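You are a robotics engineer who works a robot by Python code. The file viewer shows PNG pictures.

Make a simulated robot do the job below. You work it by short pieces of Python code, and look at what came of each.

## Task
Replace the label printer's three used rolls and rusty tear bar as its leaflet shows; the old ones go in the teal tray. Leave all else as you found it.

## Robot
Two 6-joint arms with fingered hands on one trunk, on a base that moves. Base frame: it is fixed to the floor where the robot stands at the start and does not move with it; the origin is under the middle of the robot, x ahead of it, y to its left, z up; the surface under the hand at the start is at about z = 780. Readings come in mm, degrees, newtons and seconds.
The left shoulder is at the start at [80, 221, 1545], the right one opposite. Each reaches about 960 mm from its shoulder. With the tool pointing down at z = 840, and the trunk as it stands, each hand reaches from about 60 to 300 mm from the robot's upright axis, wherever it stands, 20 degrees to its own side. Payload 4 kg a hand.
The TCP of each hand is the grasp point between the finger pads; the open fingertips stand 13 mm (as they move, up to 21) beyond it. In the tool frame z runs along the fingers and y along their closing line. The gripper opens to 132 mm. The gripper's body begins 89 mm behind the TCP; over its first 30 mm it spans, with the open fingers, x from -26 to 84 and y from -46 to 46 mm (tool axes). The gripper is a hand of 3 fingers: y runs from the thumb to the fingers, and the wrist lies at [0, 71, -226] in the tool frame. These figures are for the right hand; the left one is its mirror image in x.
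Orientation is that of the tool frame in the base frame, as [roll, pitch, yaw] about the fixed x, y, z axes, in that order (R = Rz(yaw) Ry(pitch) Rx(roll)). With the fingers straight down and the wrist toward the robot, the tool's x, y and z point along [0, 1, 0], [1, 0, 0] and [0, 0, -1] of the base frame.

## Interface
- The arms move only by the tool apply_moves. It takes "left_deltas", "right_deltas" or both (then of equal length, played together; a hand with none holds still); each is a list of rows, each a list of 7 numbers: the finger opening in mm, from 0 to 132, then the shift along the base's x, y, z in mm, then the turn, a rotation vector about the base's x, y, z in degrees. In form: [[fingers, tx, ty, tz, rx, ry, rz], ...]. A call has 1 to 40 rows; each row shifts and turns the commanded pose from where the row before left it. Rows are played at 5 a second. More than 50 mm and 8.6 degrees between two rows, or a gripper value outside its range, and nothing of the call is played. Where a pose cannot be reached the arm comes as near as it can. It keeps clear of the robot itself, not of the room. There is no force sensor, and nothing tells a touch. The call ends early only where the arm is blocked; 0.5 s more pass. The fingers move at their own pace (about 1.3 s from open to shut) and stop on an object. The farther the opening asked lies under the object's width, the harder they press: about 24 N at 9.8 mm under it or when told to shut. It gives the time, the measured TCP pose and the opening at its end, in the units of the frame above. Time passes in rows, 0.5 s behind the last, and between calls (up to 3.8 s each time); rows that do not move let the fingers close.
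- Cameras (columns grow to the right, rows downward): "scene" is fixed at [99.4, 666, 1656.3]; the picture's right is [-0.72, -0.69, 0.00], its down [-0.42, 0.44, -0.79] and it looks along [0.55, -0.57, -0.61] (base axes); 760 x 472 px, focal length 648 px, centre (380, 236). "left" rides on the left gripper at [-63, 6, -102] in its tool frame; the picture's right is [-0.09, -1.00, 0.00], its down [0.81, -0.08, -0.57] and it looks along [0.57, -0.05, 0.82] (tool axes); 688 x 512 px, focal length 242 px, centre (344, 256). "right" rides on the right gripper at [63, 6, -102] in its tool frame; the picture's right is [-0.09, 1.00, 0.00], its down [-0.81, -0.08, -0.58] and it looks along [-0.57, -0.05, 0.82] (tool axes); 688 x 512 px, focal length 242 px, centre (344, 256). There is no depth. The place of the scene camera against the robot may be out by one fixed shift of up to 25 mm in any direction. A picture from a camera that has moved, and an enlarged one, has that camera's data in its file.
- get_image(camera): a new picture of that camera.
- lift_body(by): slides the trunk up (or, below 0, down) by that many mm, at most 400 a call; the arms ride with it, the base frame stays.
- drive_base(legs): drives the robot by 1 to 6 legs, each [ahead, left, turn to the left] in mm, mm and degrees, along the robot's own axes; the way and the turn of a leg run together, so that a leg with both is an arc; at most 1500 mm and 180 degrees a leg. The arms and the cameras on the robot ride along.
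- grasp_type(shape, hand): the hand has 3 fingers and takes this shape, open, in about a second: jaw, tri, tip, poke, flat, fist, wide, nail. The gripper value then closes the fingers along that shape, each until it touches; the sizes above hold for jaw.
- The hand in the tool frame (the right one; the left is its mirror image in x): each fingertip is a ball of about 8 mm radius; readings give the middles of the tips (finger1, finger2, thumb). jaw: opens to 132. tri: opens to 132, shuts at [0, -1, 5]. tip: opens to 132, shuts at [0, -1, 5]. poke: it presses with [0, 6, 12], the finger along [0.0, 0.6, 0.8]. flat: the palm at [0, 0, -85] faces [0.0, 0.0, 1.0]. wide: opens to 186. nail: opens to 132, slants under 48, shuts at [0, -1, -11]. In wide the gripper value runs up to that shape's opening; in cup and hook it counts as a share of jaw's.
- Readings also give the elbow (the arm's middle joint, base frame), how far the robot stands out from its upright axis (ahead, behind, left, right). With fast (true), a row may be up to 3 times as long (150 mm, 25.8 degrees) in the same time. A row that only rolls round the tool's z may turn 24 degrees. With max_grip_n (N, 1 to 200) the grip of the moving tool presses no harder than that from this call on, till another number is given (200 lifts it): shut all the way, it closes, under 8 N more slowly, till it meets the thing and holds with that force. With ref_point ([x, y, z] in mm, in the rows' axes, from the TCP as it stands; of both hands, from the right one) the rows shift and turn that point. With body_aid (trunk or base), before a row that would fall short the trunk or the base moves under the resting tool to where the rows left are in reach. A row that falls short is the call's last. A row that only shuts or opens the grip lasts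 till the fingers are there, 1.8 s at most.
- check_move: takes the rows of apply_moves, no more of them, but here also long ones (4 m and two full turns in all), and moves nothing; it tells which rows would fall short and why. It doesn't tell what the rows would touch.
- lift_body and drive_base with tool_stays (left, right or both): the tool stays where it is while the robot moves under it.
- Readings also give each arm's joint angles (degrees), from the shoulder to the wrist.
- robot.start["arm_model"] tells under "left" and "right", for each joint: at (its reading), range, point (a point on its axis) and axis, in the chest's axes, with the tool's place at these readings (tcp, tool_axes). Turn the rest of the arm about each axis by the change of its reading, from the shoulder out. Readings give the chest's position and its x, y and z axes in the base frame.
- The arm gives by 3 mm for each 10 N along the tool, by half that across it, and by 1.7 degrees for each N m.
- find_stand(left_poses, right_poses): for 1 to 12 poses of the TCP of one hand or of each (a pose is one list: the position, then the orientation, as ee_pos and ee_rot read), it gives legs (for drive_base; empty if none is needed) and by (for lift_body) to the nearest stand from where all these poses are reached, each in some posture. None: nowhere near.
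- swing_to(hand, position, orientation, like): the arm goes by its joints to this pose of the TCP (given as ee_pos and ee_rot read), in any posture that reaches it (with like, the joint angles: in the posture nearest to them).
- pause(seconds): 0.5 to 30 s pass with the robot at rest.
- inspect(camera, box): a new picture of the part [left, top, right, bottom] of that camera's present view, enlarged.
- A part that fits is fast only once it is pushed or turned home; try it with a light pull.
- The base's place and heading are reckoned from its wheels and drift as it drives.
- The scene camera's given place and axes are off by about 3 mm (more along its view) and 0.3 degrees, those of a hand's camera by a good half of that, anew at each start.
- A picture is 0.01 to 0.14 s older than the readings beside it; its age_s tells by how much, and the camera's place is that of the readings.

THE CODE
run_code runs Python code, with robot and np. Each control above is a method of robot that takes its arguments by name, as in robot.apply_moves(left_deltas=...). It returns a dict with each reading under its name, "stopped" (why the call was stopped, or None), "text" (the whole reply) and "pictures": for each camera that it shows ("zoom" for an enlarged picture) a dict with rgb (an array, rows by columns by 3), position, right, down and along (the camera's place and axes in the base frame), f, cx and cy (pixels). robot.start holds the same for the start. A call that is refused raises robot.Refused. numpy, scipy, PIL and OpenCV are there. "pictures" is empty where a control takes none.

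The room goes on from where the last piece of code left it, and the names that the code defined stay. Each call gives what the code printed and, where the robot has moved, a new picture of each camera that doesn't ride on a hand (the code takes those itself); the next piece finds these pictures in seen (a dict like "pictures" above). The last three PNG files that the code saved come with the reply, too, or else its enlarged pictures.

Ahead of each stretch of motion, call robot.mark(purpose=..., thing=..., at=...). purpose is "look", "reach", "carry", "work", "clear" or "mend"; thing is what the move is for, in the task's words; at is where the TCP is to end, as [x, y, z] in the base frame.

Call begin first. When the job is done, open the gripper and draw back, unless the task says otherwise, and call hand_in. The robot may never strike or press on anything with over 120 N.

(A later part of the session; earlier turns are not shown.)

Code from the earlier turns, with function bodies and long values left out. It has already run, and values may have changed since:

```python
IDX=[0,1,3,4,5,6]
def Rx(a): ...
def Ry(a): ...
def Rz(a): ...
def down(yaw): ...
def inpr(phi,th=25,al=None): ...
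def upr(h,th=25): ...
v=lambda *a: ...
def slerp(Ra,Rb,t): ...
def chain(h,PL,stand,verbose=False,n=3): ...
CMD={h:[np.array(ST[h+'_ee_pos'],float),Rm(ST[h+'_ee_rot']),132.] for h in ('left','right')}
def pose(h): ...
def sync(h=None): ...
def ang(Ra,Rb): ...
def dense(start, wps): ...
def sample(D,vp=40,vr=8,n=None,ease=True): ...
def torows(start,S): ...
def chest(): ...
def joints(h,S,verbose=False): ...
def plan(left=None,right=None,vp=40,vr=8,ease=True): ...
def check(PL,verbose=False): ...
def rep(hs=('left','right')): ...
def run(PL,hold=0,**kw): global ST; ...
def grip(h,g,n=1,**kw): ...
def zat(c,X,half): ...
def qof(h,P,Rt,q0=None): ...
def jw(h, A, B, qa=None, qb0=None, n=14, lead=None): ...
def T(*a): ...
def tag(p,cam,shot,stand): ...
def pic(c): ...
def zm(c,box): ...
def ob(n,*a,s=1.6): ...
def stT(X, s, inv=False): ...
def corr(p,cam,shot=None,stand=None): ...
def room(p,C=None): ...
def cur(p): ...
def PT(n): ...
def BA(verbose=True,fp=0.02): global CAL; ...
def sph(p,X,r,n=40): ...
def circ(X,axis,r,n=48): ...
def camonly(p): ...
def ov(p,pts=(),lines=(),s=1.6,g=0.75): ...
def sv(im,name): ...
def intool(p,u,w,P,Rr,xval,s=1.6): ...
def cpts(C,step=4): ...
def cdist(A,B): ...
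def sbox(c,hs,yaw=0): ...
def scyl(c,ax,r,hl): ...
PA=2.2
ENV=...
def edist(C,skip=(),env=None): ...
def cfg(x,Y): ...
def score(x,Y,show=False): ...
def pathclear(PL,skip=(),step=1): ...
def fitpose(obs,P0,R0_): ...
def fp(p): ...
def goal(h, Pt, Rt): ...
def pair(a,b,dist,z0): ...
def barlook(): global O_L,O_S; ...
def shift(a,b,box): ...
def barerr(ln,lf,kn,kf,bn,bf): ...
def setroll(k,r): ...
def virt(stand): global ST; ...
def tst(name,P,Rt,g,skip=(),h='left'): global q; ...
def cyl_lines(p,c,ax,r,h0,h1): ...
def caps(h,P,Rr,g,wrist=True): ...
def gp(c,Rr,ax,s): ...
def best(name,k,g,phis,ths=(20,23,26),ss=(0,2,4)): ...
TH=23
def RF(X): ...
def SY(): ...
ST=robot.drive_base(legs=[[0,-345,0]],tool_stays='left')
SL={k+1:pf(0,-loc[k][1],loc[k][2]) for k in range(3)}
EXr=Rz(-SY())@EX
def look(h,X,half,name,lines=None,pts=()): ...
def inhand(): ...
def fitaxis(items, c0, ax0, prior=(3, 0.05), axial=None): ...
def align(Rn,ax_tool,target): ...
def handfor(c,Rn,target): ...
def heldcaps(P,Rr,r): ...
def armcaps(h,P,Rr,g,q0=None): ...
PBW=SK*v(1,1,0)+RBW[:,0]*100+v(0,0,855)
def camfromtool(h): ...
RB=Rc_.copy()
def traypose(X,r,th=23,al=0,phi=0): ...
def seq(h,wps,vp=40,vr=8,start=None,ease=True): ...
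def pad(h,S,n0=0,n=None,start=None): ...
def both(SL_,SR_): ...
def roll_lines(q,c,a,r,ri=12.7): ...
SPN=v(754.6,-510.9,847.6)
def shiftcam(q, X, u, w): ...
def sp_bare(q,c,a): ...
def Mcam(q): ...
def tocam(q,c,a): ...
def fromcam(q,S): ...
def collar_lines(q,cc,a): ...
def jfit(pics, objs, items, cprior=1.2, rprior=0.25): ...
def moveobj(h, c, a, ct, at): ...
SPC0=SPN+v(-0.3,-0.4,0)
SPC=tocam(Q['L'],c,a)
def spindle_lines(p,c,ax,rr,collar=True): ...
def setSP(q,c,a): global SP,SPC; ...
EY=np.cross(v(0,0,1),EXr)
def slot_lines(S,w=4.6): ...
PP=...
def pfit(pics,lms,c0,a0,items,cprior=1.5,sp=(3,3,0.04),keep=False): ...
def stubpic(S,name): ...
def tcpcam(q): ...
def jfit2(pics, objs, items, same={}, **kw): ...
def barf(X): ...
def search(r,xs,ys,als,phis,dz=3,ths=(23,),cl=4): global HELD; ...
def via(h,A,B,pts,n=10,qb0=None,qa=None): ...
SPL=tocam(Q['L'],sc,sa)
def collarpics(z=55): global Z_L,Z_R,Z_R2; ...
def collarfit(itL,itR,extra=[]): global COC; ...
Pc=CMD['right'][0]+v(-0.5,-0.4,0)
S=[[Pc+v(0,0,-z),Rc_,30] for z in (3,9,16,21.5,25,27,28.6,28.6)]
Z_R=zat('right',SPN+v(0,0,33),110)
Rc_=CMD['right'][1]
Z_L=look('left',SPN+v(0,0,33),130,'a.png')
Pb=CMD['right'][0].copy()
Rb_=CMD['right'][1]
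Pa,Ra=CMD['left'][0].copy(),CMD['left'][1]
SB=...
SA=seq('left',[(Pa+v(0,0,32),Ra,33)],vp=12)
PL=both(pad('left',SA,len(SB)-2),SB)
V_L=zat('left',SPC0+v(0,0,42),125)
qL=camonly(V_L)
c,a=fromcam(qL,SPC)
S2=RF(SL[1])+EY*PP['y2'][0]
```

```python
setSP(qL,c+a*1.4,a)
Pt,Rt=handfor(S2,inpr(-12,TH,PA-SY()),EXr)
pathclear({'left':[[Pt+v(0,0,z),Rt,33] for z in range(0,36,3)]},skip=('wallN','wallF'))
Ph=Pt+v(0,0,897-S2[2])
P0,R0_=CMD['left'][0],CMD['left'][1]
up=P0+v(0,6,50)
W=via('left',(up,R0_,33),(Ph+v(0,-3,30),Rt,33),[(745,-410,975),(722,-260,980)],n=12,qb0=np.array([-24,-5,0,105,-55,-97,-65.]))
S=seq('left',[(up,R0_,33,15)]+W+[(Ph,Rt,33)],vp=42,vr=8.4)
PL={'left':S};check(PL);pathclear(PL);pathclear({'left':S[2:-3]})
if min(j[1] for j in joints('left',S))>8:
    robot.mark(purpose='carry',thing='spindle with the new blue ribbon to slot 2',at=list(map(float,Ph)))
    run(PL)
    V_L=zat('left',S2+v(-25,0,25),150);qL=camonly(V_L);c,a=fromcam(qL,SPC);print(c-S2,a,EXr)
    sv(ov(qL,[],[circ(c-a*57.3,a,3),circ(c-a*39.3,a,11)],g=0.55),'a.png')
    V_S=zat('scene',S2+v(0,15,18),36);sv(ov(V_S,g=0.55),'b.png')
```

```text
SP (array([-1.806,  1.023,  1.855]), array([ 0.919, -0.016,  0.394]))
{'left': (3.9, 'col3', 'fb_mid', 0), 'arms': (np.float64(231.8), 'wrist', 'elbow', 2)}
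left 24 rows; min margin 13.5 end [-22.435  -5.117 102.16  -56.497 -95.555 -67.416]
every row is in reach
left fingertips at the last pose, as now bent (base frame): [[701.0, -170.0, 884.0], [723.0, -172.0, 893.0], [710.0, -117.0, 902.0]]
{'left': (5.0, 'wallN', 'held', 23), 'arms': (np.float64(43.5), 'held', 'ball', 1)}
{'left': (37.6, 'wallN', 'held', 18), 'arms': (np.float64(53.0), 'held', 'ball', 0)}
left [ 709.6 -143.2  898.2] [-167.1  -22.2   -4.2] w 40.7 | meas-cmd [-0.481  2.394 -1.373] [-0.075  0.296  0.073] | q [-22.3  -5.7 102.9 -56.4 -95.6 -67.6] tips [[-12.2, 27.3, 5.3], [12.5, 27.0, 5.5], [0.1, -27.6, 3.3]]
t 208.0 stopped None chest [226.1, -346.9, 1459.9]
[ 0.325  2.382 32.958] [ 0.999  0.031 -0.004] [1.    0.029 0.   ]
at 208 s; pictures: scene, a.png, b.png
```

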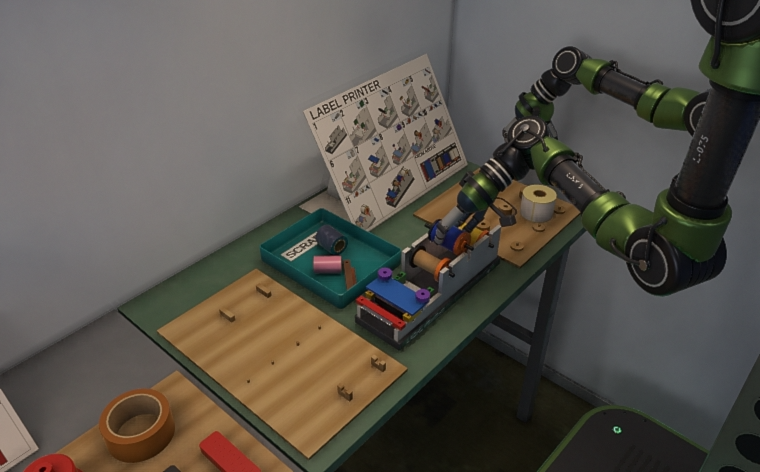

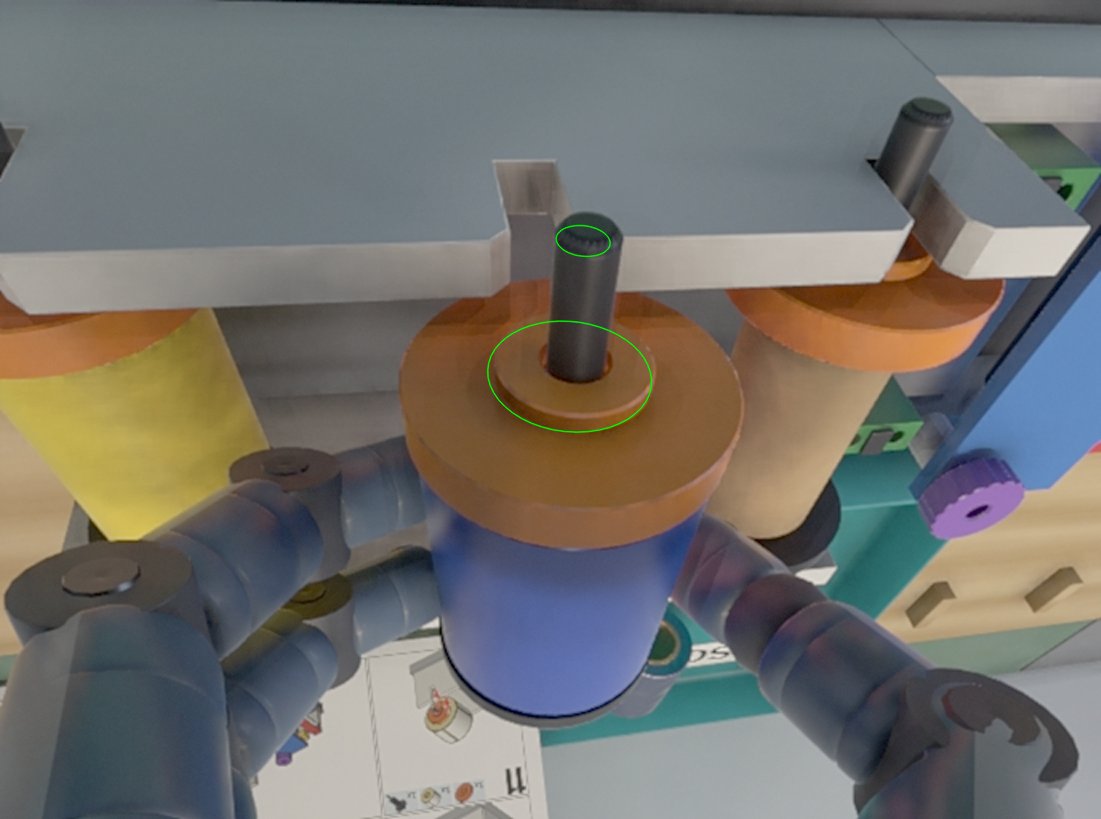

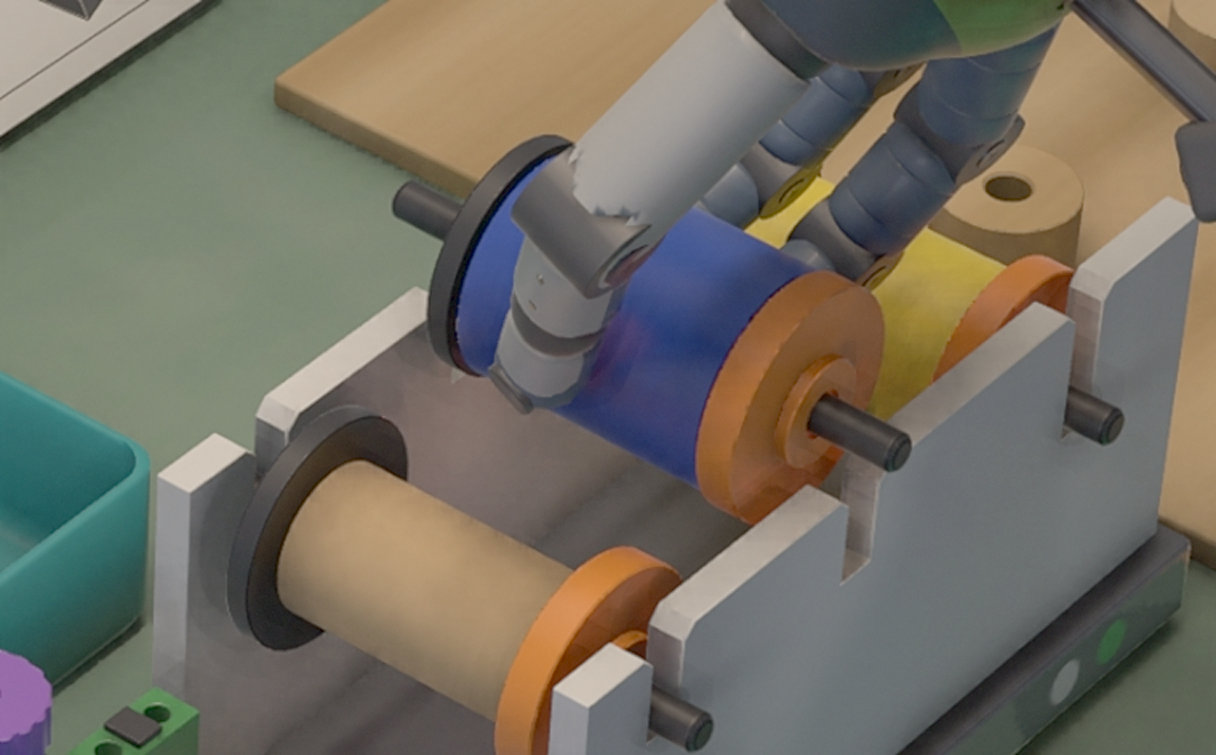

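```python
lmS2=[('S',159,473,'g+t,yF,zt'),('S',190,491,'g,yF,zt'),('S',553,685,'-g,yF,zt'),('S',587,704,'-g-t,yF,zt'),('S',841,583,'-g-t,y2+w,zb'),('S',869,560,'-g-t,y2-w,zb'),('S',838,503,'-g-t,y2+w+ch,zt'),('S',806,486,'-g,y2+w+ch,zt'),
('S',693,624,'-g-t,-w-ch,zt'),('S',659,606,'-g,-w-ch,zt'),('S',215,434,'g+t,w+ch,zt'),('S',264,398,'g+t,-w-ch,zt'),('S',1068,318,'-g-t,y3+w+ch,zt'),('S',1035,302,'-g,y3+w+ch,zt'),('S',1111,283,'-g-t,y3-w-ch,zt'),('S',1078,267,'-g,y3-w-ch,zt'),('S',1062,438,'-g-t,y3+w,zb3'),('S',452,382,'g,y2+w,zb'),('S',416,287,'g+t,y2+w+ch,zt')]
lmL=[('L',493,160,'-g-t,y2-w,zb'),('L',555,160,'-g-t,y2+w,zb'),('L',493,240,'-g-t,y2-w-ch,zt'),('L',491,296,'-g,y2-w-ch,zt'),('L',506,229,'-g-t,y2-w,zt-ch'),('L',908,231,'-g-t,-w-ch,zt'),('L',884,281,'-g,-w-ch,zt'),('L',866,160,'-g-t,-w,zb'),('L',994,227,'-g-t,w+ch,zt'),('L',963,276,'-g,w+ch,zt'),('L',1088,226,'-g-t,yF,zt'),('L',1052,274,'-g,yF,zt'),('L',25,127,'-g-t,y3+w,zb3'),('L',27,313,'-g,y3+w+ch,zt')]
it=[('L',590,226,'pt',-57.3,0),('L',400,380,'circ',-36,24),('L',745,400,'circ',-36,24),('L',575,510,'circ',-36,24),('L',575,549,'circ',-29.4,24),('L',495,365,'circ',-39.3,11),('L',655,372,'circ',-39.3,11),('L',577,416,'circ',-39.3,11),('L',548,718,'circ',27.5,23.9),('L',440,635,'circ',27.5,23.9),
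('S',899,452,'pt',-57.3,0),('S',392,205,'circ',56.5,3.7),('S',450,197,'sil',45,4),('S',430,233,'sil',45,4),('S',865,412,'sil',-47,4),('S',850,452,'sil',-47,4),('S',696,470,'circ',-29.4,24),('S',427,315,'circ',32.8,23.9),('S',548,135,'circ',32.8,23.9)]
pics={'L':camonly(V_L),'S':cur(V_S)}
c,a,D,Mp,Q,O=pfit(pics,lmL+lmS2,*fromcam(pics['L'],SPC),it)
```

```text
res [ 1.  0. -1. -0. -1.  0.  2. -2.  4. -1. -2. -1. -4. -1. -1. -2.  0.  1.  1.  1.  0.  0.  1.  0. -0.  0.  0. -2. -0.  1.  1.  1.  0.  3.  1.  2. -1. -0. -1.
 -1.  3. -1.  0. -2. -1. -2. -2. -2. -0. -1.  1. -1.  0. -0. -1. -1.  0.  0. -1. -0. -2. -0. -0.  0.  0. -1. -0.  0. -1.  1. -3.  2.  0. -2. -1. -1.  1.  1.
  3.  3.  0. -1.  0. -2.  0. -0. -1.] 
cams [-0.7 -1.  -1.4  0.8 -1.2 -0.2] {'g': 41.47, 't': 7.72, 'yF': 23.45, 'w': 4.55, 'zt': 881.51, 'zb': 860.71, 'ch': 2.71, 'y2': -60.11, 'y3': -134.06, 'zb3': 850.94, 'yaw': -0.08}
spindle in printer frame [ -0.46 -57.52 895.21] axis [1.    0.001 0.019] near stub [-45.45 -57.55 894.34] far stub [ 44.53 -57.49 896.08]
at 208 s; pictures: none, as the robot has not moved
```

```python
for k in ('y2','y3','zb3'): PP[k]=[D[k],0.25]
setSP(Q['L'],c,a);SHS=Q['S']['position']-pics['S']['position']
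Pc,Rc_=moveobj('left',c,a,O+Mp@v(-0.4,D['y2'],891),Mp[:,0]);print(Pc-CMD['left'][0])
robot.mark(purpose='carry',thing='spindle with the new blue ribbon into slot 2',at=list(map(float,Pc)))
run({'left':seq('left',[(Pc,Rc_,33)],vp=4,vr=1)})
def slotpics(S):
    global V_L,V_S
    V_L=zat('left',S+v(-25,0,22),150);qL=camonly(V_L);c,a=fromcam(qL,SPC);print('by readings',Mp.T@(c-O),Mp.T@a)
    sv(ov(qL,[],[circ(c-a*57.3,a,3),circ(c-a*39.3,a,11)],g=0.55),'a.png')
    V_S=zat('scene',S+v(0,15,18),36);sv(ov(V_S,g=0.55),'b.png')
slotpics(S2)
```

```text
SP (array([-2.314,  0.084,  2.88 ]), array([ 0.928, -0.019,  0.372]))
[ 0.187 -2.581 -4.232]
left [ 709.8 -147.6  894.1] [-167.1  -21.5   -4.2] w 40.7 | meas-cmd [-0.468  0.575 -1.242] [ 0.009 -0.113  0.113] | q [-22.6  -5.2 101.8 -56.2 -95.9 -67.6] tips [[-12.2, 27.3, 5.3], [12.5, 27.0, 5.5], [0.1, -27.6, 3.3]]
t 208.8 stopped None chest [226.3, -347.1, 1459.9]
by readings [ -1.027 -59.883 890.909] [1.    0.    0.006]
at 209 s; pictures: scene, a.png, b.png
```

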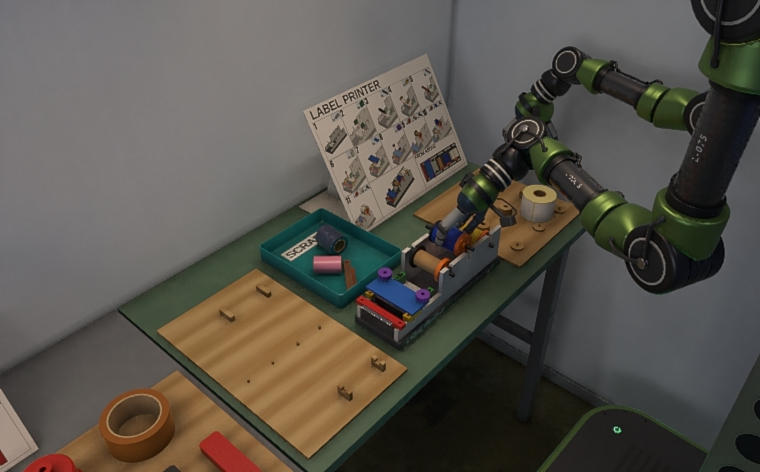

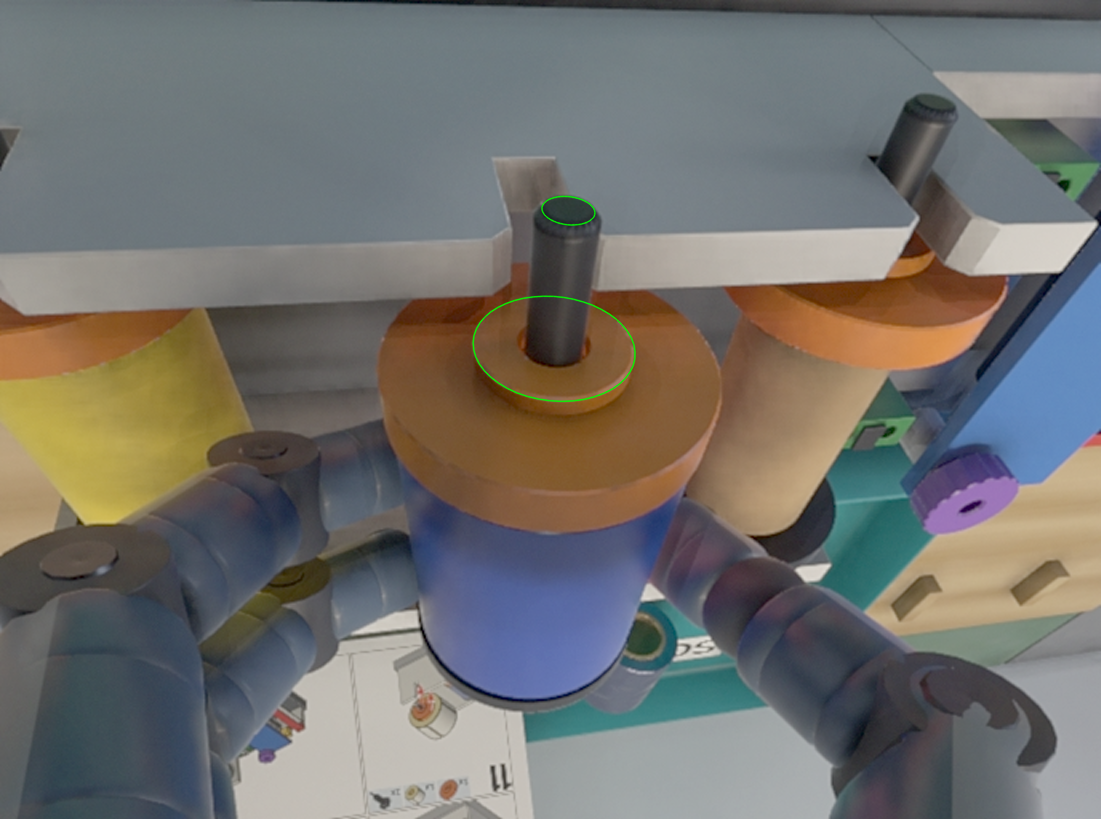

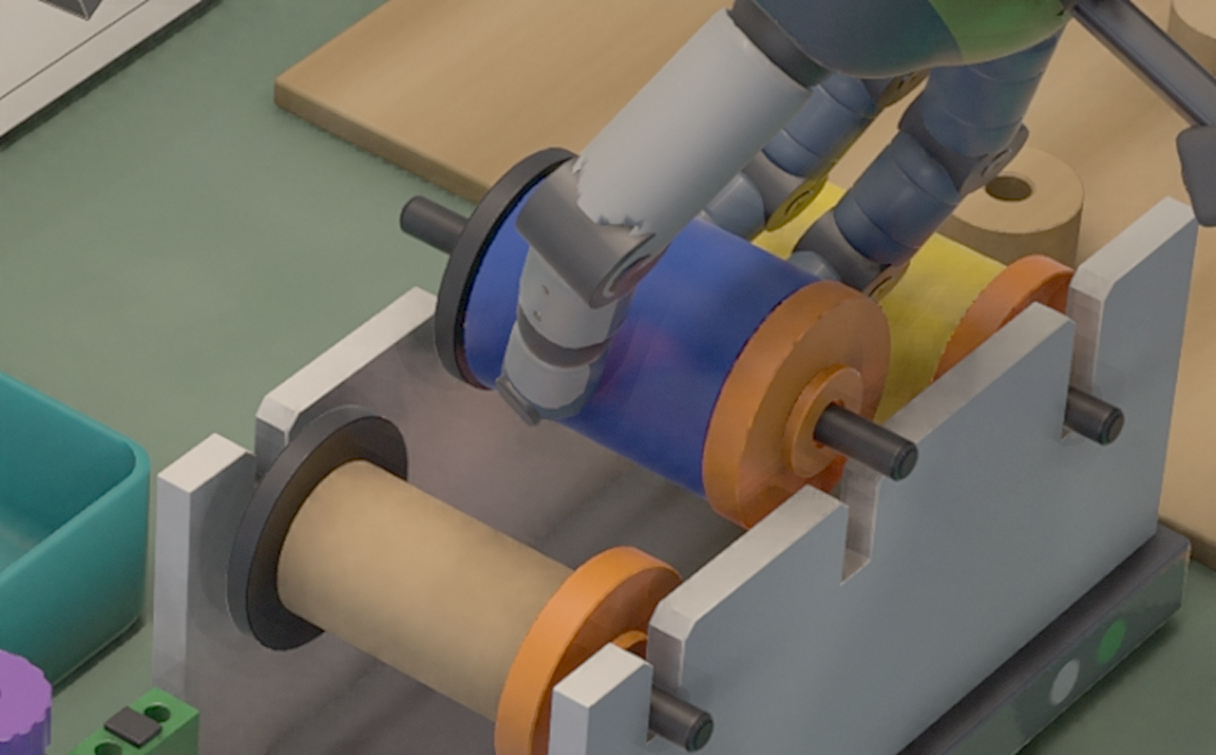

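```python
import inspect as _i
slotpics(S2)
print(PP,lmS2)
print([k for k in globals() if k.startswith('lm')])
print(CMD, pose('left'))
```

```text
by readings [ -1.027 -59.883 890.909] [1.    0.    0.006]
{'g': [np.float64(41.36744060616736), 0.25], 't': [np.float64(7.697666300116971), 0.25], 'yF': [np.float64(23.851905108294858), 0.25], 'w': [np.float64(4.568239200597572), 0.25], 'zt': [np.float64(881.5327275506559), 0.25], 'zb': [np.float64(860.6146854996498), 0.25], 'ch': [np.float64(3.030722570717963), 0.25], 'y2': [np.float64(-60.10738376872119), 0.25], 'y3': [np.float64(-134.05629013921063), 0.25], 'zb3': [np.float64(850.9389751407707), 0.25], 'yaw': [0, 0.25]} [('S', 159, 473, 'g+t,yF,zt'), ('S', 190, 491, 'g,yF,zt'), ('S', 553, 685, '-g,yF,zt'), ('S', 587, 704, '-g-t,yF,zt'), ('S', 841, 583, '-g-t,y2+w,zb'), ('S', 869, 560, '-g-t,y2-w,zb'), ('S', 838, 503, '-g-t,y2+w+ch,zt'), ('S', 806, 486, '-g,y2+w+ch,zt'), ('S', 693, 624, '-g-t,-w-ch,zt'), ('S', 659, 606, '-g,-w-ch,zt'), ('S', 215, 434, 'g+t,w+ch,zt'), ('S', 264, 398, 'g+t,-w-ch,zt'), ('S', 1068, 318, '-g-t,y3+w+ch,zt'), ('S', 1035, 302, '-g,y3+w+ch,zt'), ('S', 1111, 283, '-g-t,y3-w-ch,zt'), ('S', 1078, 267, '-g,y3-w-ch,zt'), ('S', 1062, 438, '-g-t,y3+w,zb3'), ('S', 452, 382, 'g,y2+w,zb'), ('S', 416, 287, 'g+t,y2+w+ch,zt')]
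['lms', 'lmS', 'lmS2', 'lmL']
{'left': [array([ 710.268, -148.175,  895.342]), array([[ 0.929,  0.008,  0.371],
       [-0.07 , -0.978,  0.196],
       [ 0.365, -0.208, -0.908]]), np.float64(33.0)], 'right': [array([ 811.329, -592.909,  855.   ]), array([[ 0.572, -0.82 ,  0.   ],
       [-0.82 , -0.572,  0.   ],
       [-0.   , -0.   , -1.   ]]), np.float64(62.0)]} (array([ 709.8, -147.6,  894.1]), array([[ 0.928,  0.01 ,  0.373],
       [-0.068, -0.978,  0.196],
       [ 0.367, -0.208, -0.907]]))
at 209 s; pictures: a.png, b.png
```

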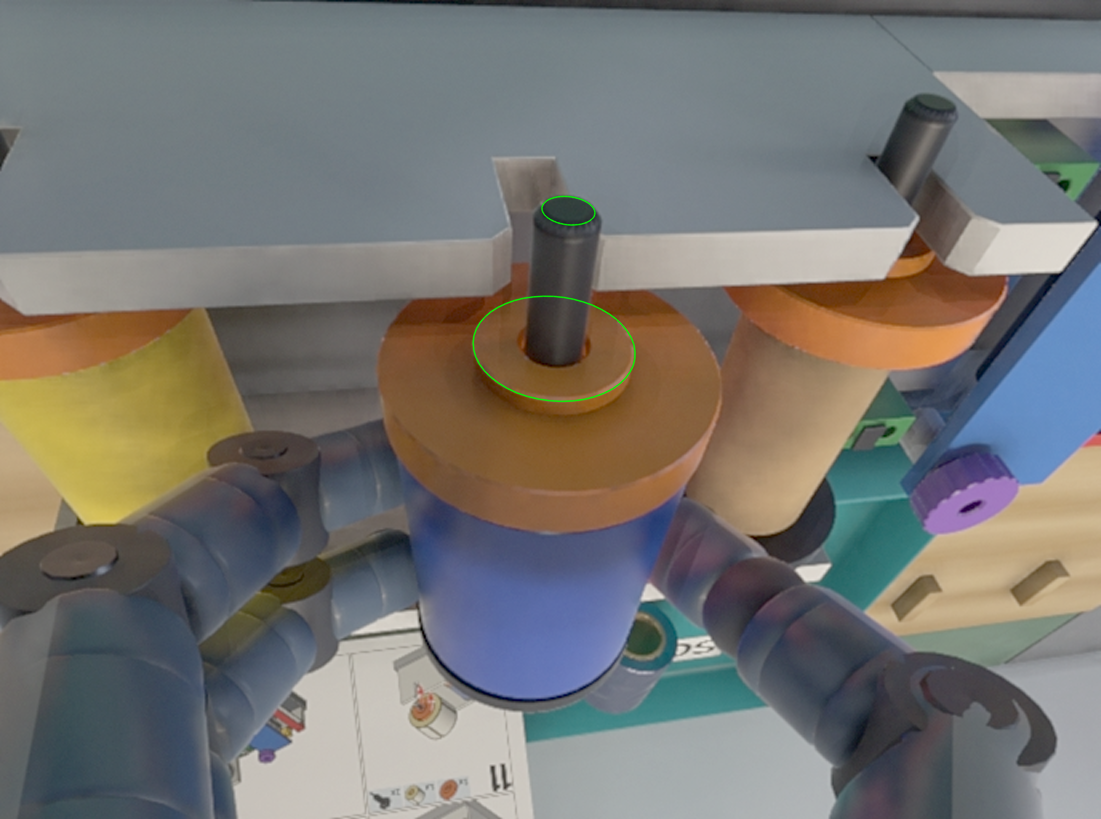

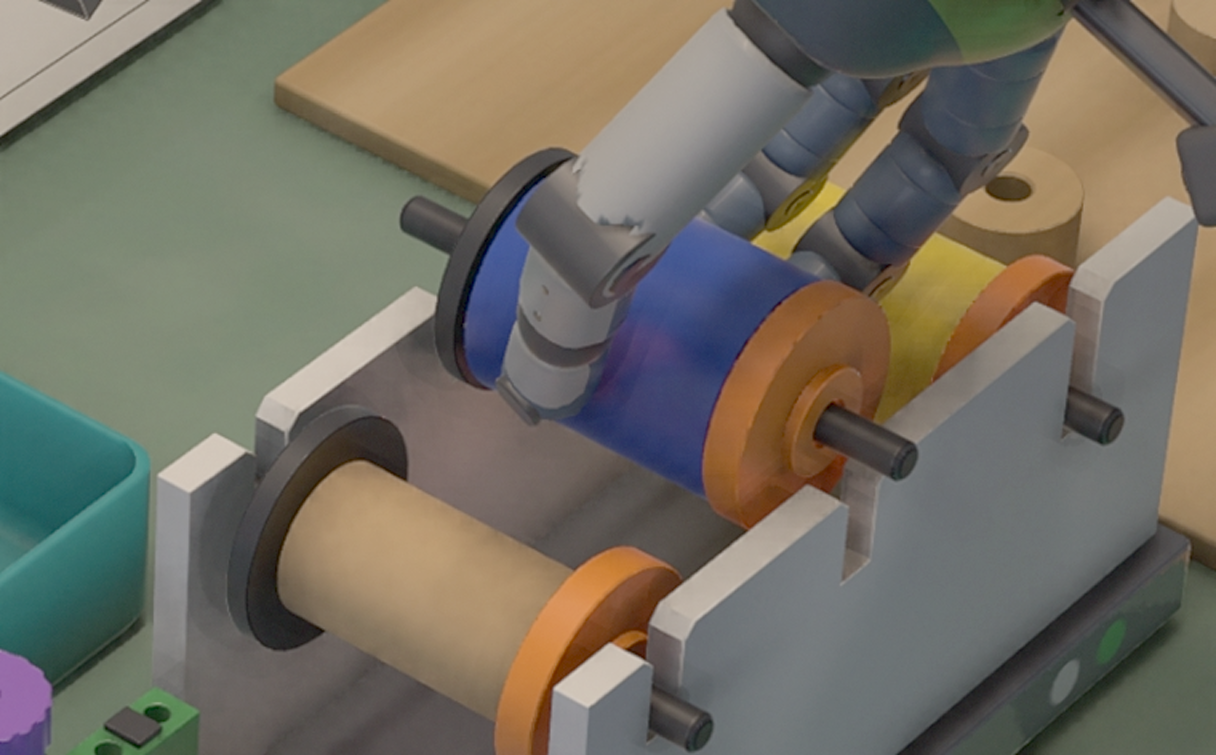

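```python
lmL2=[('L',492,157,'-g-t,y2-w,zb'),('L',555,156,'-g-t,y2+w,zb'),('L',494,240,'-g-t,y2-w-ch,zt'),('L',494,289,'-g,y2-w-ch,zt'),('L',606,287,'-g,y2+w+ch,zt'),('L',910,229,'-g-t,-w-ch,zt'),('L',885,278,'-g,-w-ch,zt'),('L',1000,222,'-g-t,w+ch,zt'),('L',973,275,'-g,w+ch,zt'),('L',1094,219,'-g-t,yF,zt'),('L',1062,272,'-g,yF,zt'),('L',20,313,'-g,y3+w+ch,zt')]
qL=camonly(V_L);c0,a0=fromcam(qL,SPC)
items=[('S',905,460,'pt',-57.3,0),('S',400,218,'circ',57.3,3.6),('S',702,478,'circ',-29,24),('S',435,328,'circ',32.8,23.9),('S',556,148,'circ',32.8,23.9),
('L',568,211,'pt',-57.3,0),('L',378,375,'circ',-36.5,24),('L',721,390,'circ',-36.5,24),('L',555,402,'circ',-39.5,11),('L',520,701,'circ',27.8,23.9)]
c,a,D,Mp_,Q,O_=pfit({'L':qL,'S':V_S},lmL2+lmS2,c0,a0,items)
```

```text
res [ 2.  1. -0.  1. -1. -0. -1.  4. -9.  1.  1. -4. -1. -3.  2.  0. -2. -4.  3.  0. -2. -5.  2.  1.  0. -0.  1. -1. -1.  2. -1.  2. -2.  1. -2.  0.  1.  0. -1.
 -0. -2. -2. -2. -2.  0. -2.  2. -2.  1.  0.  1.  0.  2.  0.  2.  0. -0.  0.  0.  0.  1. -1.  1.  2.  1. -1. -1. -0. -0.  1. -2. -3.  0.  0.] 
cams [ 1.2 -0.4  0.  -2.  -0.8  6.9] {'g': 41.55, 't': 7.53, 'yF': 23.41, 'w': 4.54, 'zt': 881.5, 'zb': 860.62, 'ch': 2.84, 'y2': -59.84, 'y3': -134.08, 'zb3': 850.95, 'yaw': 0.27}
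spindle in printer frame [ -0.23 -60.27 890.69] axis [ 1.    -0.002 -0.006] near stub [-45.23 -60.19 890.96] far stub [ 44.77 -60.35 890.43]
at 209 s; pictures: none, as the robot has not moved
```

```python
P0,R0=CMD['left'][0].copy(),CMD['left'][1].copy()
robot.mark(purpose='carry',thing='new ribbon roll on its spindle, into the middle slot',at=(P0+v(0,0,-27)).tolist())
PL={'left':seq('left',[(P0+v(0,0,-10),R0,33,10)],vp=5)}
print(len(PL['left']))
run(PL)
slotpics(S2)
```

```text
3
left [ 709.4 -146.3  885.8] [-167.2  -21.5   -4.2] w 40.7 | meas-cmd [-0.868  1.875  0.458] [-0.084 -0.106  0.077] | q [-22.5  -5.2 100.3 -56.1 -95.  -66.3] tips [[-12.2, 27.3, 5.3], [12.5, 27.0, 5.5], [0.1, -27.6, 3.3]]
t 209.8 stopped None chest [226.1, -347.0, 1459.9]
by readings [ -2.394 -59.05  881.263] [ 1.    -0.001  0.006]
at 210 s; pictures: scene, a.png, b.png
```

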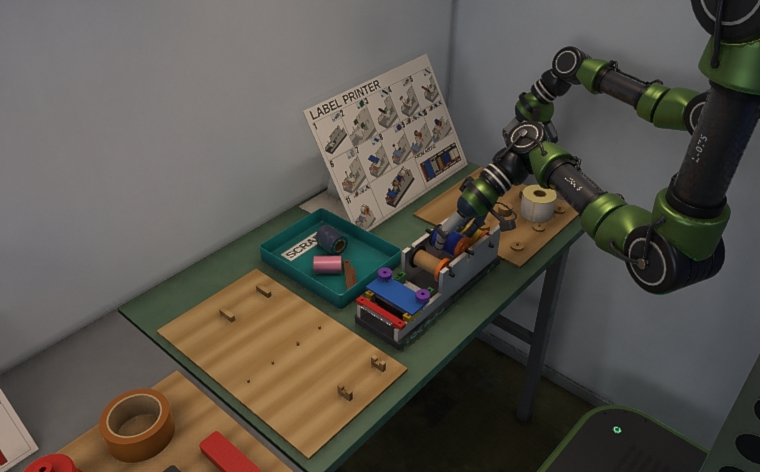

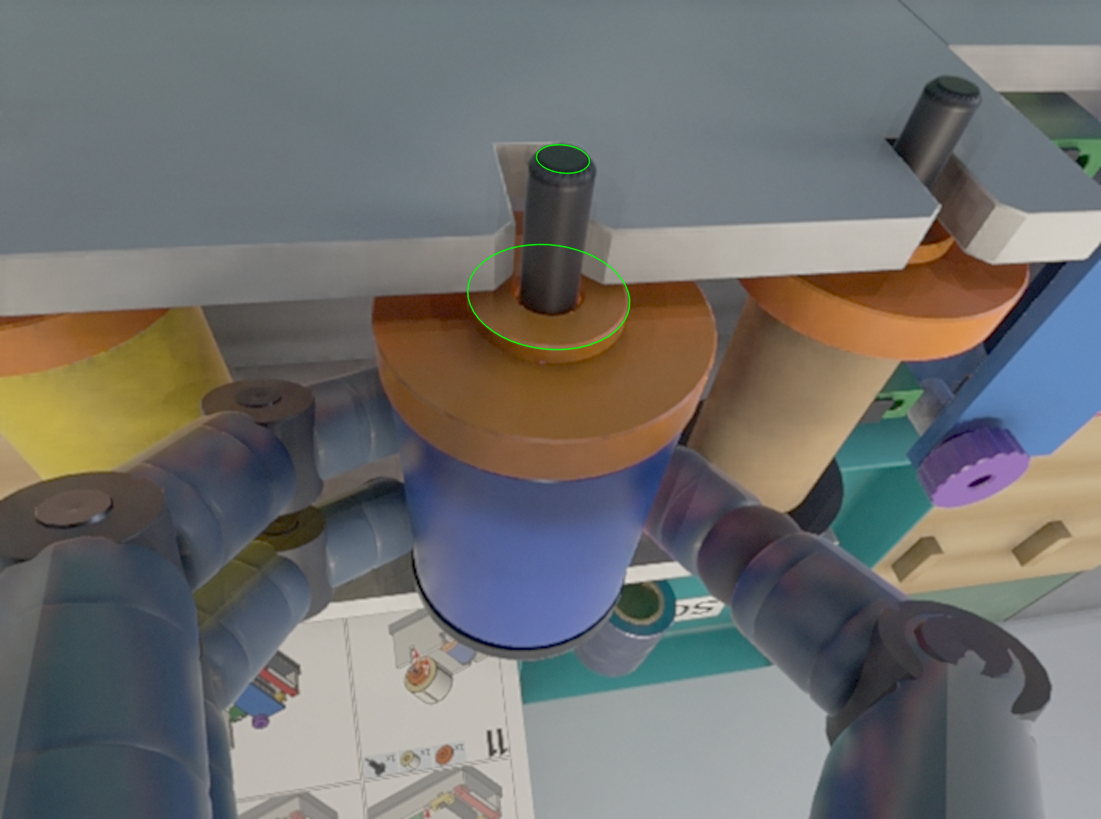

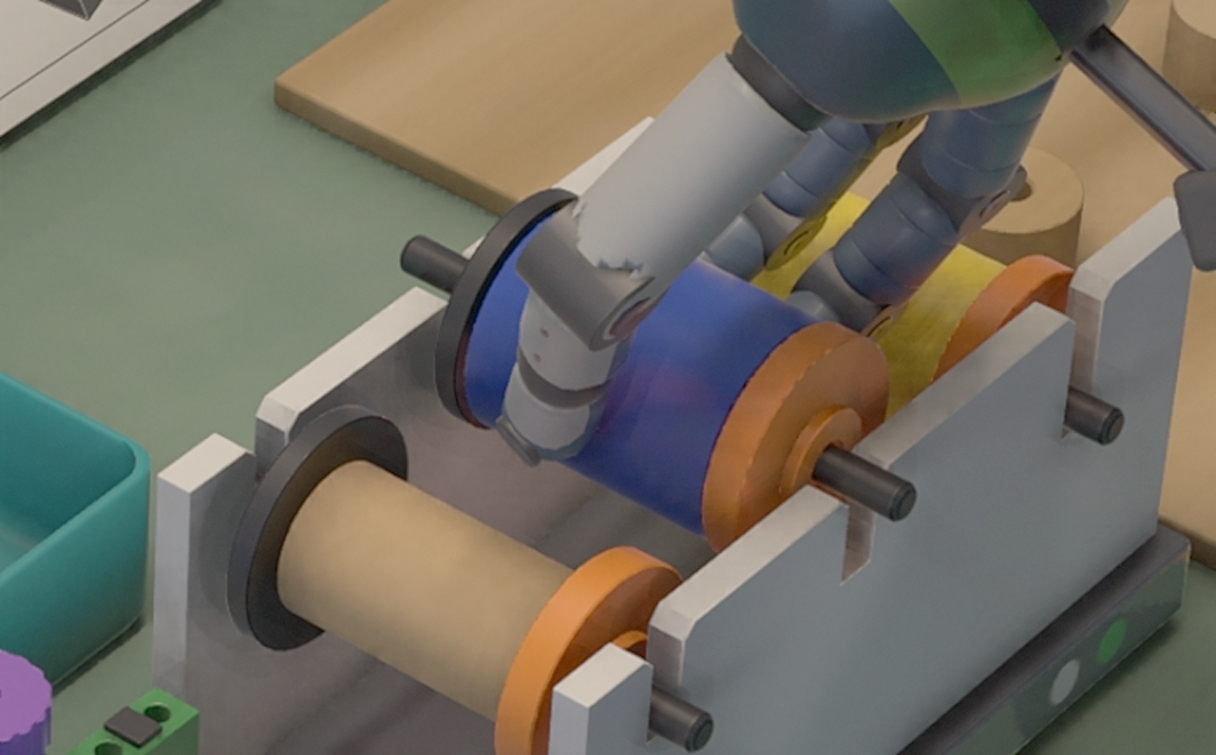

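```python
P1=CMD['left'][0].copy()
PL={'left':seq('left',[(P1+v(0.3,-0.3,-16.8),R0,33,10)],vp=6)}
print(len(PL['left']))
run(PL)
slotpics(S2)
```

```text
5
left [ 709.8 -147.2  867.1] [-167.1  -21.5   -4.2] w 40.4 | meas-cmd [-0.768  1.275 -1.442] [ 0.009 -0.113  0.113] | q [-22.6  -4.9  97.1 -55.9 -93.5 -63.8] tips [[-12.2, 27.3, 5.3], [12.5, 27.0, 5.5], [0.1, -27.6, 3.3]]
t 211.3 stopped None chest [226.1, -347.0, 1459.9]
by readings [ -1.286 -60.003 864.805] [1.    0.    0.005]
at 211 s; pictures: scene, a.png, b.png
```

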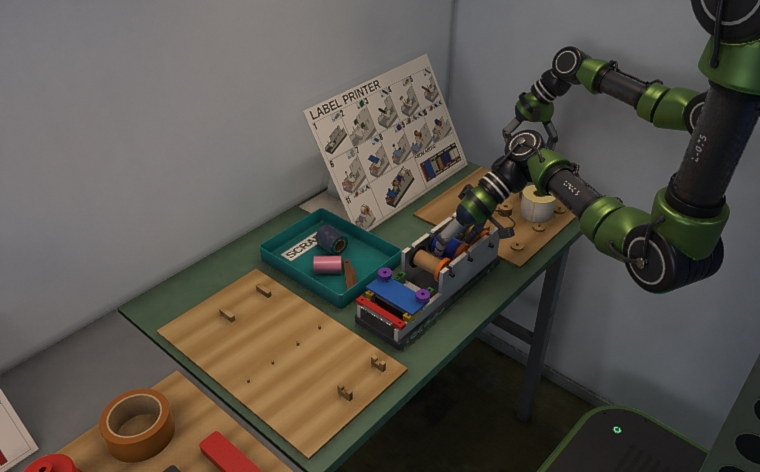

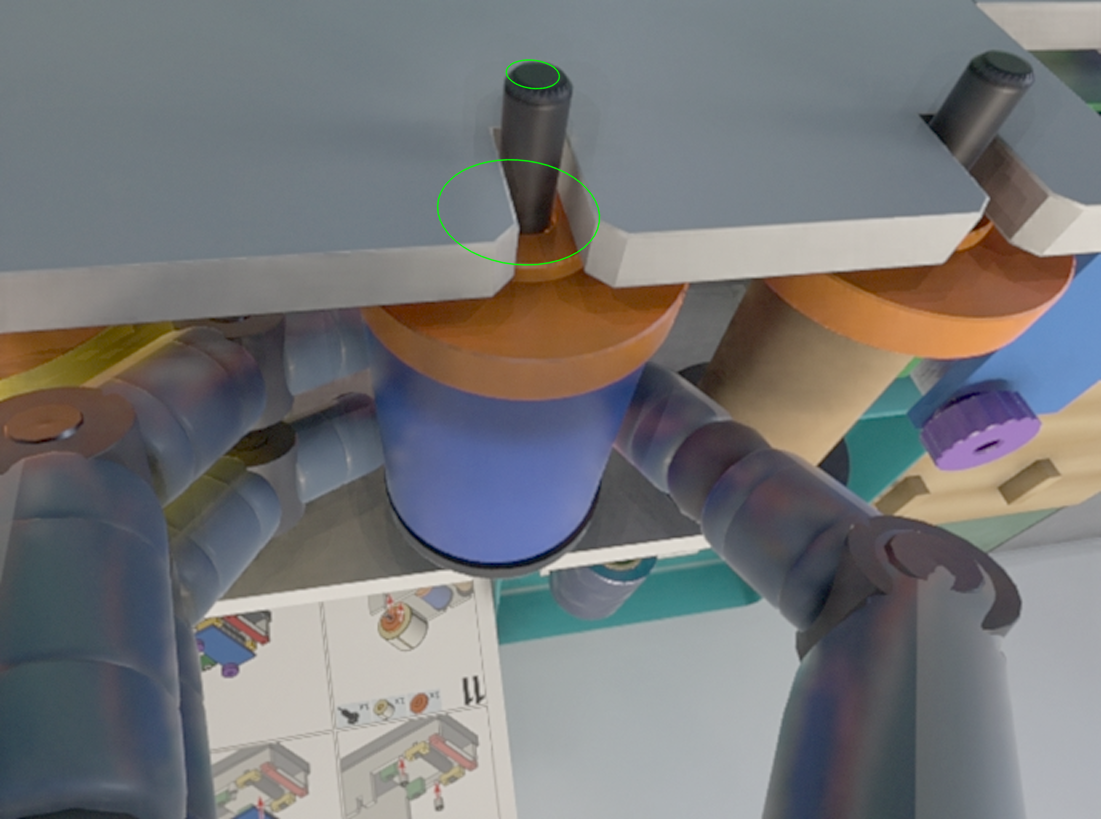

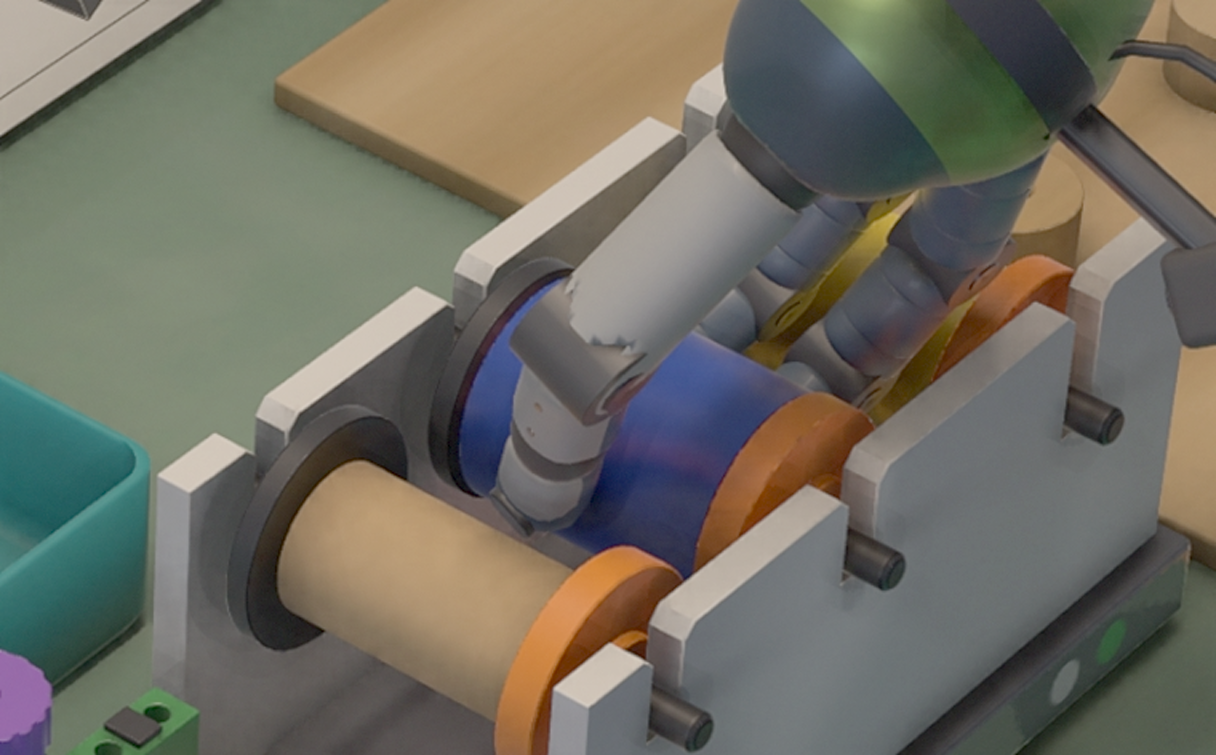

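```python
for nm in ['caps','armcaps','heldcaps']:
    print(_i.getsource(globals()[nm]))
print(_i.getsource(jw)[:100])
S3=O+Mp@v(0,-134.06,854.95)
print(S3,RF(SL[3]),S2,RF(SL[2]))
setroll(2,22.8);HELD=[]
q0=np.array(ST['left_joint angles'])
for phi in (-5,-10,-15,-20,-25,-30,-35):
    Rt=inpr(phi,TH,PA-SY());Pt=gp(S3,Rt,EXr,2)
    out=[]
    for g in (38,47,52):
        Cs,q,m=armcaps('left',Pt,Rt,g,q0);out.append((g,edist(Cs,('roll3',))[:2]))
    print(phi,q[IDX].round(0),round(m,1),out)
print(TH,PA-SY())
```

```text
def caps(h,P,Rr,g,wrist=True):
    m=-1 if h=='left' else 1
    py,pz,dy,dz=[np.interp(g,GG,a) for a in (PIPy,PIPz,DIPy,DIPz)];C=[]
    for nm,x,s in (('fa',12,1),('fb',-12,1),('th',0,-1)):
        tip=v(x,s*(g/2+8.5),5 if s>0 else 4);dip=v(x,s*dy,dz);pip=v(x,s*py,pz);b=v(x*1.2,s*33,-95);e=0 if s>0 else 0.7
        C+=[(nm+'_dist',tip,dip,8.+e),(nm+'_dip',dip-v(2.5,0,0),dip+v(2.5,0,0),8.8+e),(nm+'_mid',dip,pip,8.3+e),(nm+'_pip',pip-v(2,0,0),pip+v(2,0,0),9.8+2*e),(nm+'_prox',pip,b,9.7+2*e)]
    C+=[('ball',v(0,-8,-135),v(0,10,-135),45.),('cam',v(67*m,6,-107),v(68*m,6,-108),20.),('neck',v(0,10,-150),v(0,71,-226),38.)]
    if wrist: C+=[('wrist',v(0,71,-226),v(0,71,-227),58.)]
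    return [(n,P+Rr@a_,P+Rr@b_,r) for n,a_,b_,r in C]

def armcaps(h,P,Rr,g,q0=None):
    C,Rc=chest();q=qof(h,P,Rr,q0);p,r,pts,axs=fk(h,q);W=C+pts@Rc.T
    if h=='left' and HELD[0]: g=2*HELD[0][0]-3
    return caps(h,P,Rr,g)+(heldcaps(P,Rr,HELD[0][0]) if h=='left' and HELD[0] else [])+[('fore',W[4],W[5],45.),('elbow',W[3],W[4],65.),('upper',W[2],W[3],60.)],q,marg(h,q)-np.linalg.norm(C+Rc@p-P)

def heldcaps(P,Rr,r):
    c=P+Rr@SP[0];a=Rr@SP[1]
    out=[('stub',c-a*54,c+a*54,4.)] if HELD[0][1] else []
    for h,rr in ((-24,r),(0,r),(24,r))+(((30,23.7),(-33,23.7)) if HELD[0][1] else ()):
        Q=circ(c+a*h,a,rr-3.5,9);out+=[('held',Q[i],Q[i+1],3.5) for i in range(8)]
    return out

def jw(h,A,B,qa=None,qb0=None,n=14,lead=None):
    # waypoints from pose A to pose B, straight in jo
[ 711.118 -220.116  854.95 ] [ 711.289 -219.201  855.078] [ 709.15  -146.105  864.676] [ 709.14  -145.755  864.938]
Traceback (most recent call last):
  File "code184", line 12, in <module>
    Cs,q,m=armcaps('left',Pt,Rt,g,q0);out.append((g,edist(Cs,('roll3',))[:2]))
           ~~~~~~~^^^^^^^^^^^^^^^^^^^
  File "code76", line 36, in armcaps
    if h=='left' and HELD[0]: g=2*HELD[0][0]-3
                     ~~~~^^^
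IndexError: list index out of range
at 211 s; pictures: none, as the robot has not moved
```

```python
HELD=[None]
for phi in (-5,-10,-15,-20,-25,-30,-35):
    Rt=inpr(phi,TH,PA-SY());Pt=gp(S3,Rt,EXr,2)
    out=[]
    for g in (38,47,52):
        Cs,q,m=armcaps('left',Pt,Rt,g,q0);out.append((g,edist(Cs,('roll3',))[:2]))
    print(phi,q[IDX].round(0),round(m,1),out)
print(TH,PA-SY())
for g in (46,48,50,52):
    Cs,q,m=armcaps('left',*pose('left'),g,q0);print(g,edist(Cs,('roll2',)),edist(Cs,env={'r':ENV['roll2']}))
```

```text
-5 [  -7.  -21.  100. -113.    8.  -55.] 45.2 [(38, [(-12.1, 'wallN', 'fb_mid'), (-10.8, 'shaft3', 'fa_mid')]), (47, [(-12.3, 'wallN', 'fa_dip'), (-10.6, 'col3', 'fa_dist')]), (52, [(-12.3, 'wallN', 'fb_mid'), (-11.4, 'fla3', 'th_dist')])]
-10 [ -10.  -21.  101.   28.   -6. -200.] -28.2 [(38, [(-12.1, 'wallN', 'fb_mid'), (-10.7, 'shaft3', 'fa_mid')]), (47, [(-12.3, 'wallN', 'fa_dip'), (-10.6, 'col3', 'fa_dist')]), (52, [(-12.3, 'wallN', 'fb_mid'), (-11.4, 'fla3', 'th_dist')])]
-15 [ -13.  -20.  102.  -11.   -7. -165.] 7.1 [(38, [(-12.1, 'wallN', 'fb_mid'), (-10.7, 'shaft3', 'fa_mid')]), (47, [(-12.3, 'wallN', 'fa_dip'), (-10.6, 'col3', 'fa_dist')]), (52, [(-12.3, 'wallN', 'fb_mid'), (-11.4, 'fla3', 'th_dist')])]
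-20 [ -16.  -20.  102.  -32.  -11. -148.] 24.1 [(38, [(-12.1, 'wallN', 'fb_mid'), (-10.6, 'col3', 'fa_dist')]), (47, [(-12.3, 'wallN', 'fa_dip'), (-10.6, 'col3', 'fa_dist')]), (52, [(-12.3, 'wallN', 'fb_mid'), (-11.4, 'fla3', 'th_dist')])]
-25 [ -19.  -19.  102.  -43.  -15. -141.] 30.9 [(38, [(-12.1, 'wallN', 'fb_mid'), (-10.6, 'col3', 'fa_dist')]), (47, [(-12.3, 'wallN', 'fa_dip'), (-10.6, 'col3', 'fa_dist')]), (52, [(-12.3, 'wallN', 'fb_mid'), (-11.4, 'fla3', 'th_dist')])]
-30 [ -22.  -19.  102.  -50.  -19. -138.] 33.6 [(38, [(-12.1, 'wallN', 'fb_mid'), (-10.6, 'col3', 'fa_dist')]), (47, [(-12.3, 'wallN', 'fa_dip'), (-10.6, 'col3', 'fa_dist')]), (52, [(-12.3, 'wallN', 'fb_mid'), (-11.4, 'fla3', 'th_dist')])]
-35 [ -25.  -18.  101.  -55.  -23. -138.] 34.2 [(38, [(-12.1, 'wallN', 'fb_mid'), (-10.6, 'col3', 'fa_dist')]), (47, [(-12.3, 'wallN', 'fa_dip'), (-10.6, 'col3', 'fa_dist')]), (52, [(-12.3, 'wallN', 'fb_mid'), (-11.4, 'fla3', 'th_dist')])]
23 1.6760166614853174
46 [(2.1, 'roll3', 'fb_dip'), (2.5, 'col3', 'fb_mid'), (4.9, 'roll1', 'th_dist')] [(-1.0, 'r', 'th_dist')]
48 [(1.3, 'roll3', 'fb_dip'), (2.2, 'col3', 'fb_mid'), (4.3, 'roll1', 'th_dist')] [(0.0, 'r', 'th_dist')]
50 [(0.6, 'roll3', 'fb_dip'), (1.9, 'col3', 'fb_mid'), (3.7, 'roll1', 'th_dist')] [(1.0, 'r', 'th_dist')]
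52 [(-0.2, 'roll3', 'fb_dip'), (1.6, 'col3', 'fb_mid'), (2.9, 'roll1', 'th_dist')] [(2.0, 'r', 'th_dist')]
at 211 s; pictures: none, as the robot has not moved
```

```python
print(inpr(-12,TH,PA-SY()),CMD['left'][1])
print(Rx(10),Ry(10),Rz(10),down(-90))
```

```text
[[-0.178 -0.822  0.541]
 [-0.978  0.087 -0.19 ]
 [ 0.109 -0.562 -0.82 ]] [[ 0.929  0.008  0.371]
 [-0.07  -0.978  0.196]
 [ 0.365 -0.208 -0.908]]
[[ 1.     0.     0.   ]
 [ 0.     0.985 -0.174]
 [ 0.     0.174  0.985]] [[ 0.985  0.     0.174]
 [ 0.     1.     0.   ]
 [-0.174  0.     0.985]] [[ 0.985 -0.174  0.   ]
 [ 0.174  0.985  0.   ]
 [ 0.     0.     1.   ]] [[-0.07  -0.978  0.196]
 [-0.929 -0.008 -0.371]
 [ 0.365 -0.208 -0.908]]
at 211 s; pictures: none, as the robot has not moved
```

```python
R0=np.array([[0,1,0],[1,0,0],[0,0,-1.]])
print(inpr(-12,TH,PA-SY()))
import types,dis
mine={'P0','P1','c','a','D','Q','q0','items','c0','a0','qL','out','m','Cs','q','g','Rt','Pt','phi','nm','S3','PL','O_','Mp_','lmL2'}
def gl(code):
    s={i.argval for i in dis.get_instructions(code) if i.opname=='LOAD_GLOBAL'}
    for k in code.co_consts:
        if isinstance(k,types.CodeType): s|=gl(k)
    return s
for k,f in list(globals().items()):
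    if isinstance(f,types.FunctionType) and f.__globals__ is globals():
        x=gl(f.__code__)&mine
        if x: print(k,x)
for phi in (-5,-10,-15,-20,-25,-30,-35):
    Rt=inpr(phi,TH,PA-SY());Pt=gp(S3,Rt,EXr,2)
    out=[]
    for g in (38,47,52):
        Cs,q,m=armcaps('left',Pt,Rt,g,q0);out.append((g,edist(Cs,('roll3',))[:2]))
    print(phi,q[IDX].round(0),round(m,1),out)
```

```text
[[ 0.922  0.029  0.385]
 [-0.054 -0.978  0.203]
 [ 0.382 -0.208 -0.9  ]]
tst {'q'}
-5 [-30.  -1.  93. -50. -98. -56.] 17.4 [(38, [(3.4, 'roll2', 'th_dip'), (6.4, 'fla3', 'fa_dist')]), (47, [(0.5, 'roll2', 'th_dip'), (8.5, 'fla3', 'fa_dist')]), (52, [(-1.1, 'roll2', 'th_dip'), (10.0, 'fla3', 'fa_dist')])]
-10 [ -32.    1.   90.  -54. -100.  -55.] 15.1 [(38, [(5.7, 'roll2', 'th_dip'), (6.4, 'fla3', 'fa_dist')]), (47, [(3.2, 'roll2', 'th_dip'), (8.5, 'fla3', 'fa_dist')]), (52, [(1.9, 'roll2', 'th_dip'), (10.0, 'fla3', 'fa_dist')])]
-15 [ -34.    2.   86.  -58. -102.  -55.] 12.8 [(38, [(6.4, 'fla3', 'fa_dist'), (8.3, 'roll2', 'th_dip')]), (47, [(6.3, 'roll2', 'th_dip'), (8.5, 'fla3', 'fa_dist')]), (52, [(5.4, 'roll2', 'th_dip'), (10.0, 'fla3', 'fa_dist')])]
-20 [ -36.    4.   82.  -62. -104.  -54.] 10.7 [(38, [(6.4, 'fla3', 'fa_dist'), (11.3, 'roll2', 'th_dip')]), (47, [(8.5, 'fla3', 'fa_dist'), (9.8, 'roll2', 'th_dip')]), (52, [(9.2, 'roll2', 'th_dip'), (10.0, 'fla3', 'fa_dist')])]
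-25 [ -37.    6.   78.  -65. -106.  -54.] 8.7 [(38, [(6.4, 'fla3', 'fa_dist'), (12.3, 'col3', 'fb_dist')]), (47, [(8.5, 'fla3', 'fa_dist'), (13.3, 'roll2', 'th_dist')]), (52, [(10.0, 'fla3', 'fa_dist'), (11.5, 'roll2', 'th_dist')])]
-30 [ -39.    8.   73.  -69. -108.  -53.] 6.8 [(38, [(6.4, 'fla3', 'fa_dist'), (12.2, 'col3', 'fb_dist')]), (47, [(8.5, 'fla3', 'fa_dist'), (14.1, 'col3', 'fb_dist')]), (52, [(10.0, 'fla3', 'fa_dist'), (13.3, 'roll2', 'th_dist')])]
-35 [ -40.   10.   68.  -72. -110.  -53.] 5.0 [(38, [(6.4, 'fla3', 'fa_dist'), (12.2, 'col3', 'fb_dist')]), (47, [(8.5, 'fla3', 'fa_dist'), (14.1, 'col3', 'fb_dist')]), (52, [(10.0, 'fla3', 'fa_dist'), (15.2, 'wallN', 'fb_dip')])]
at 211 s; pictures: none, as the robot has not moved
```

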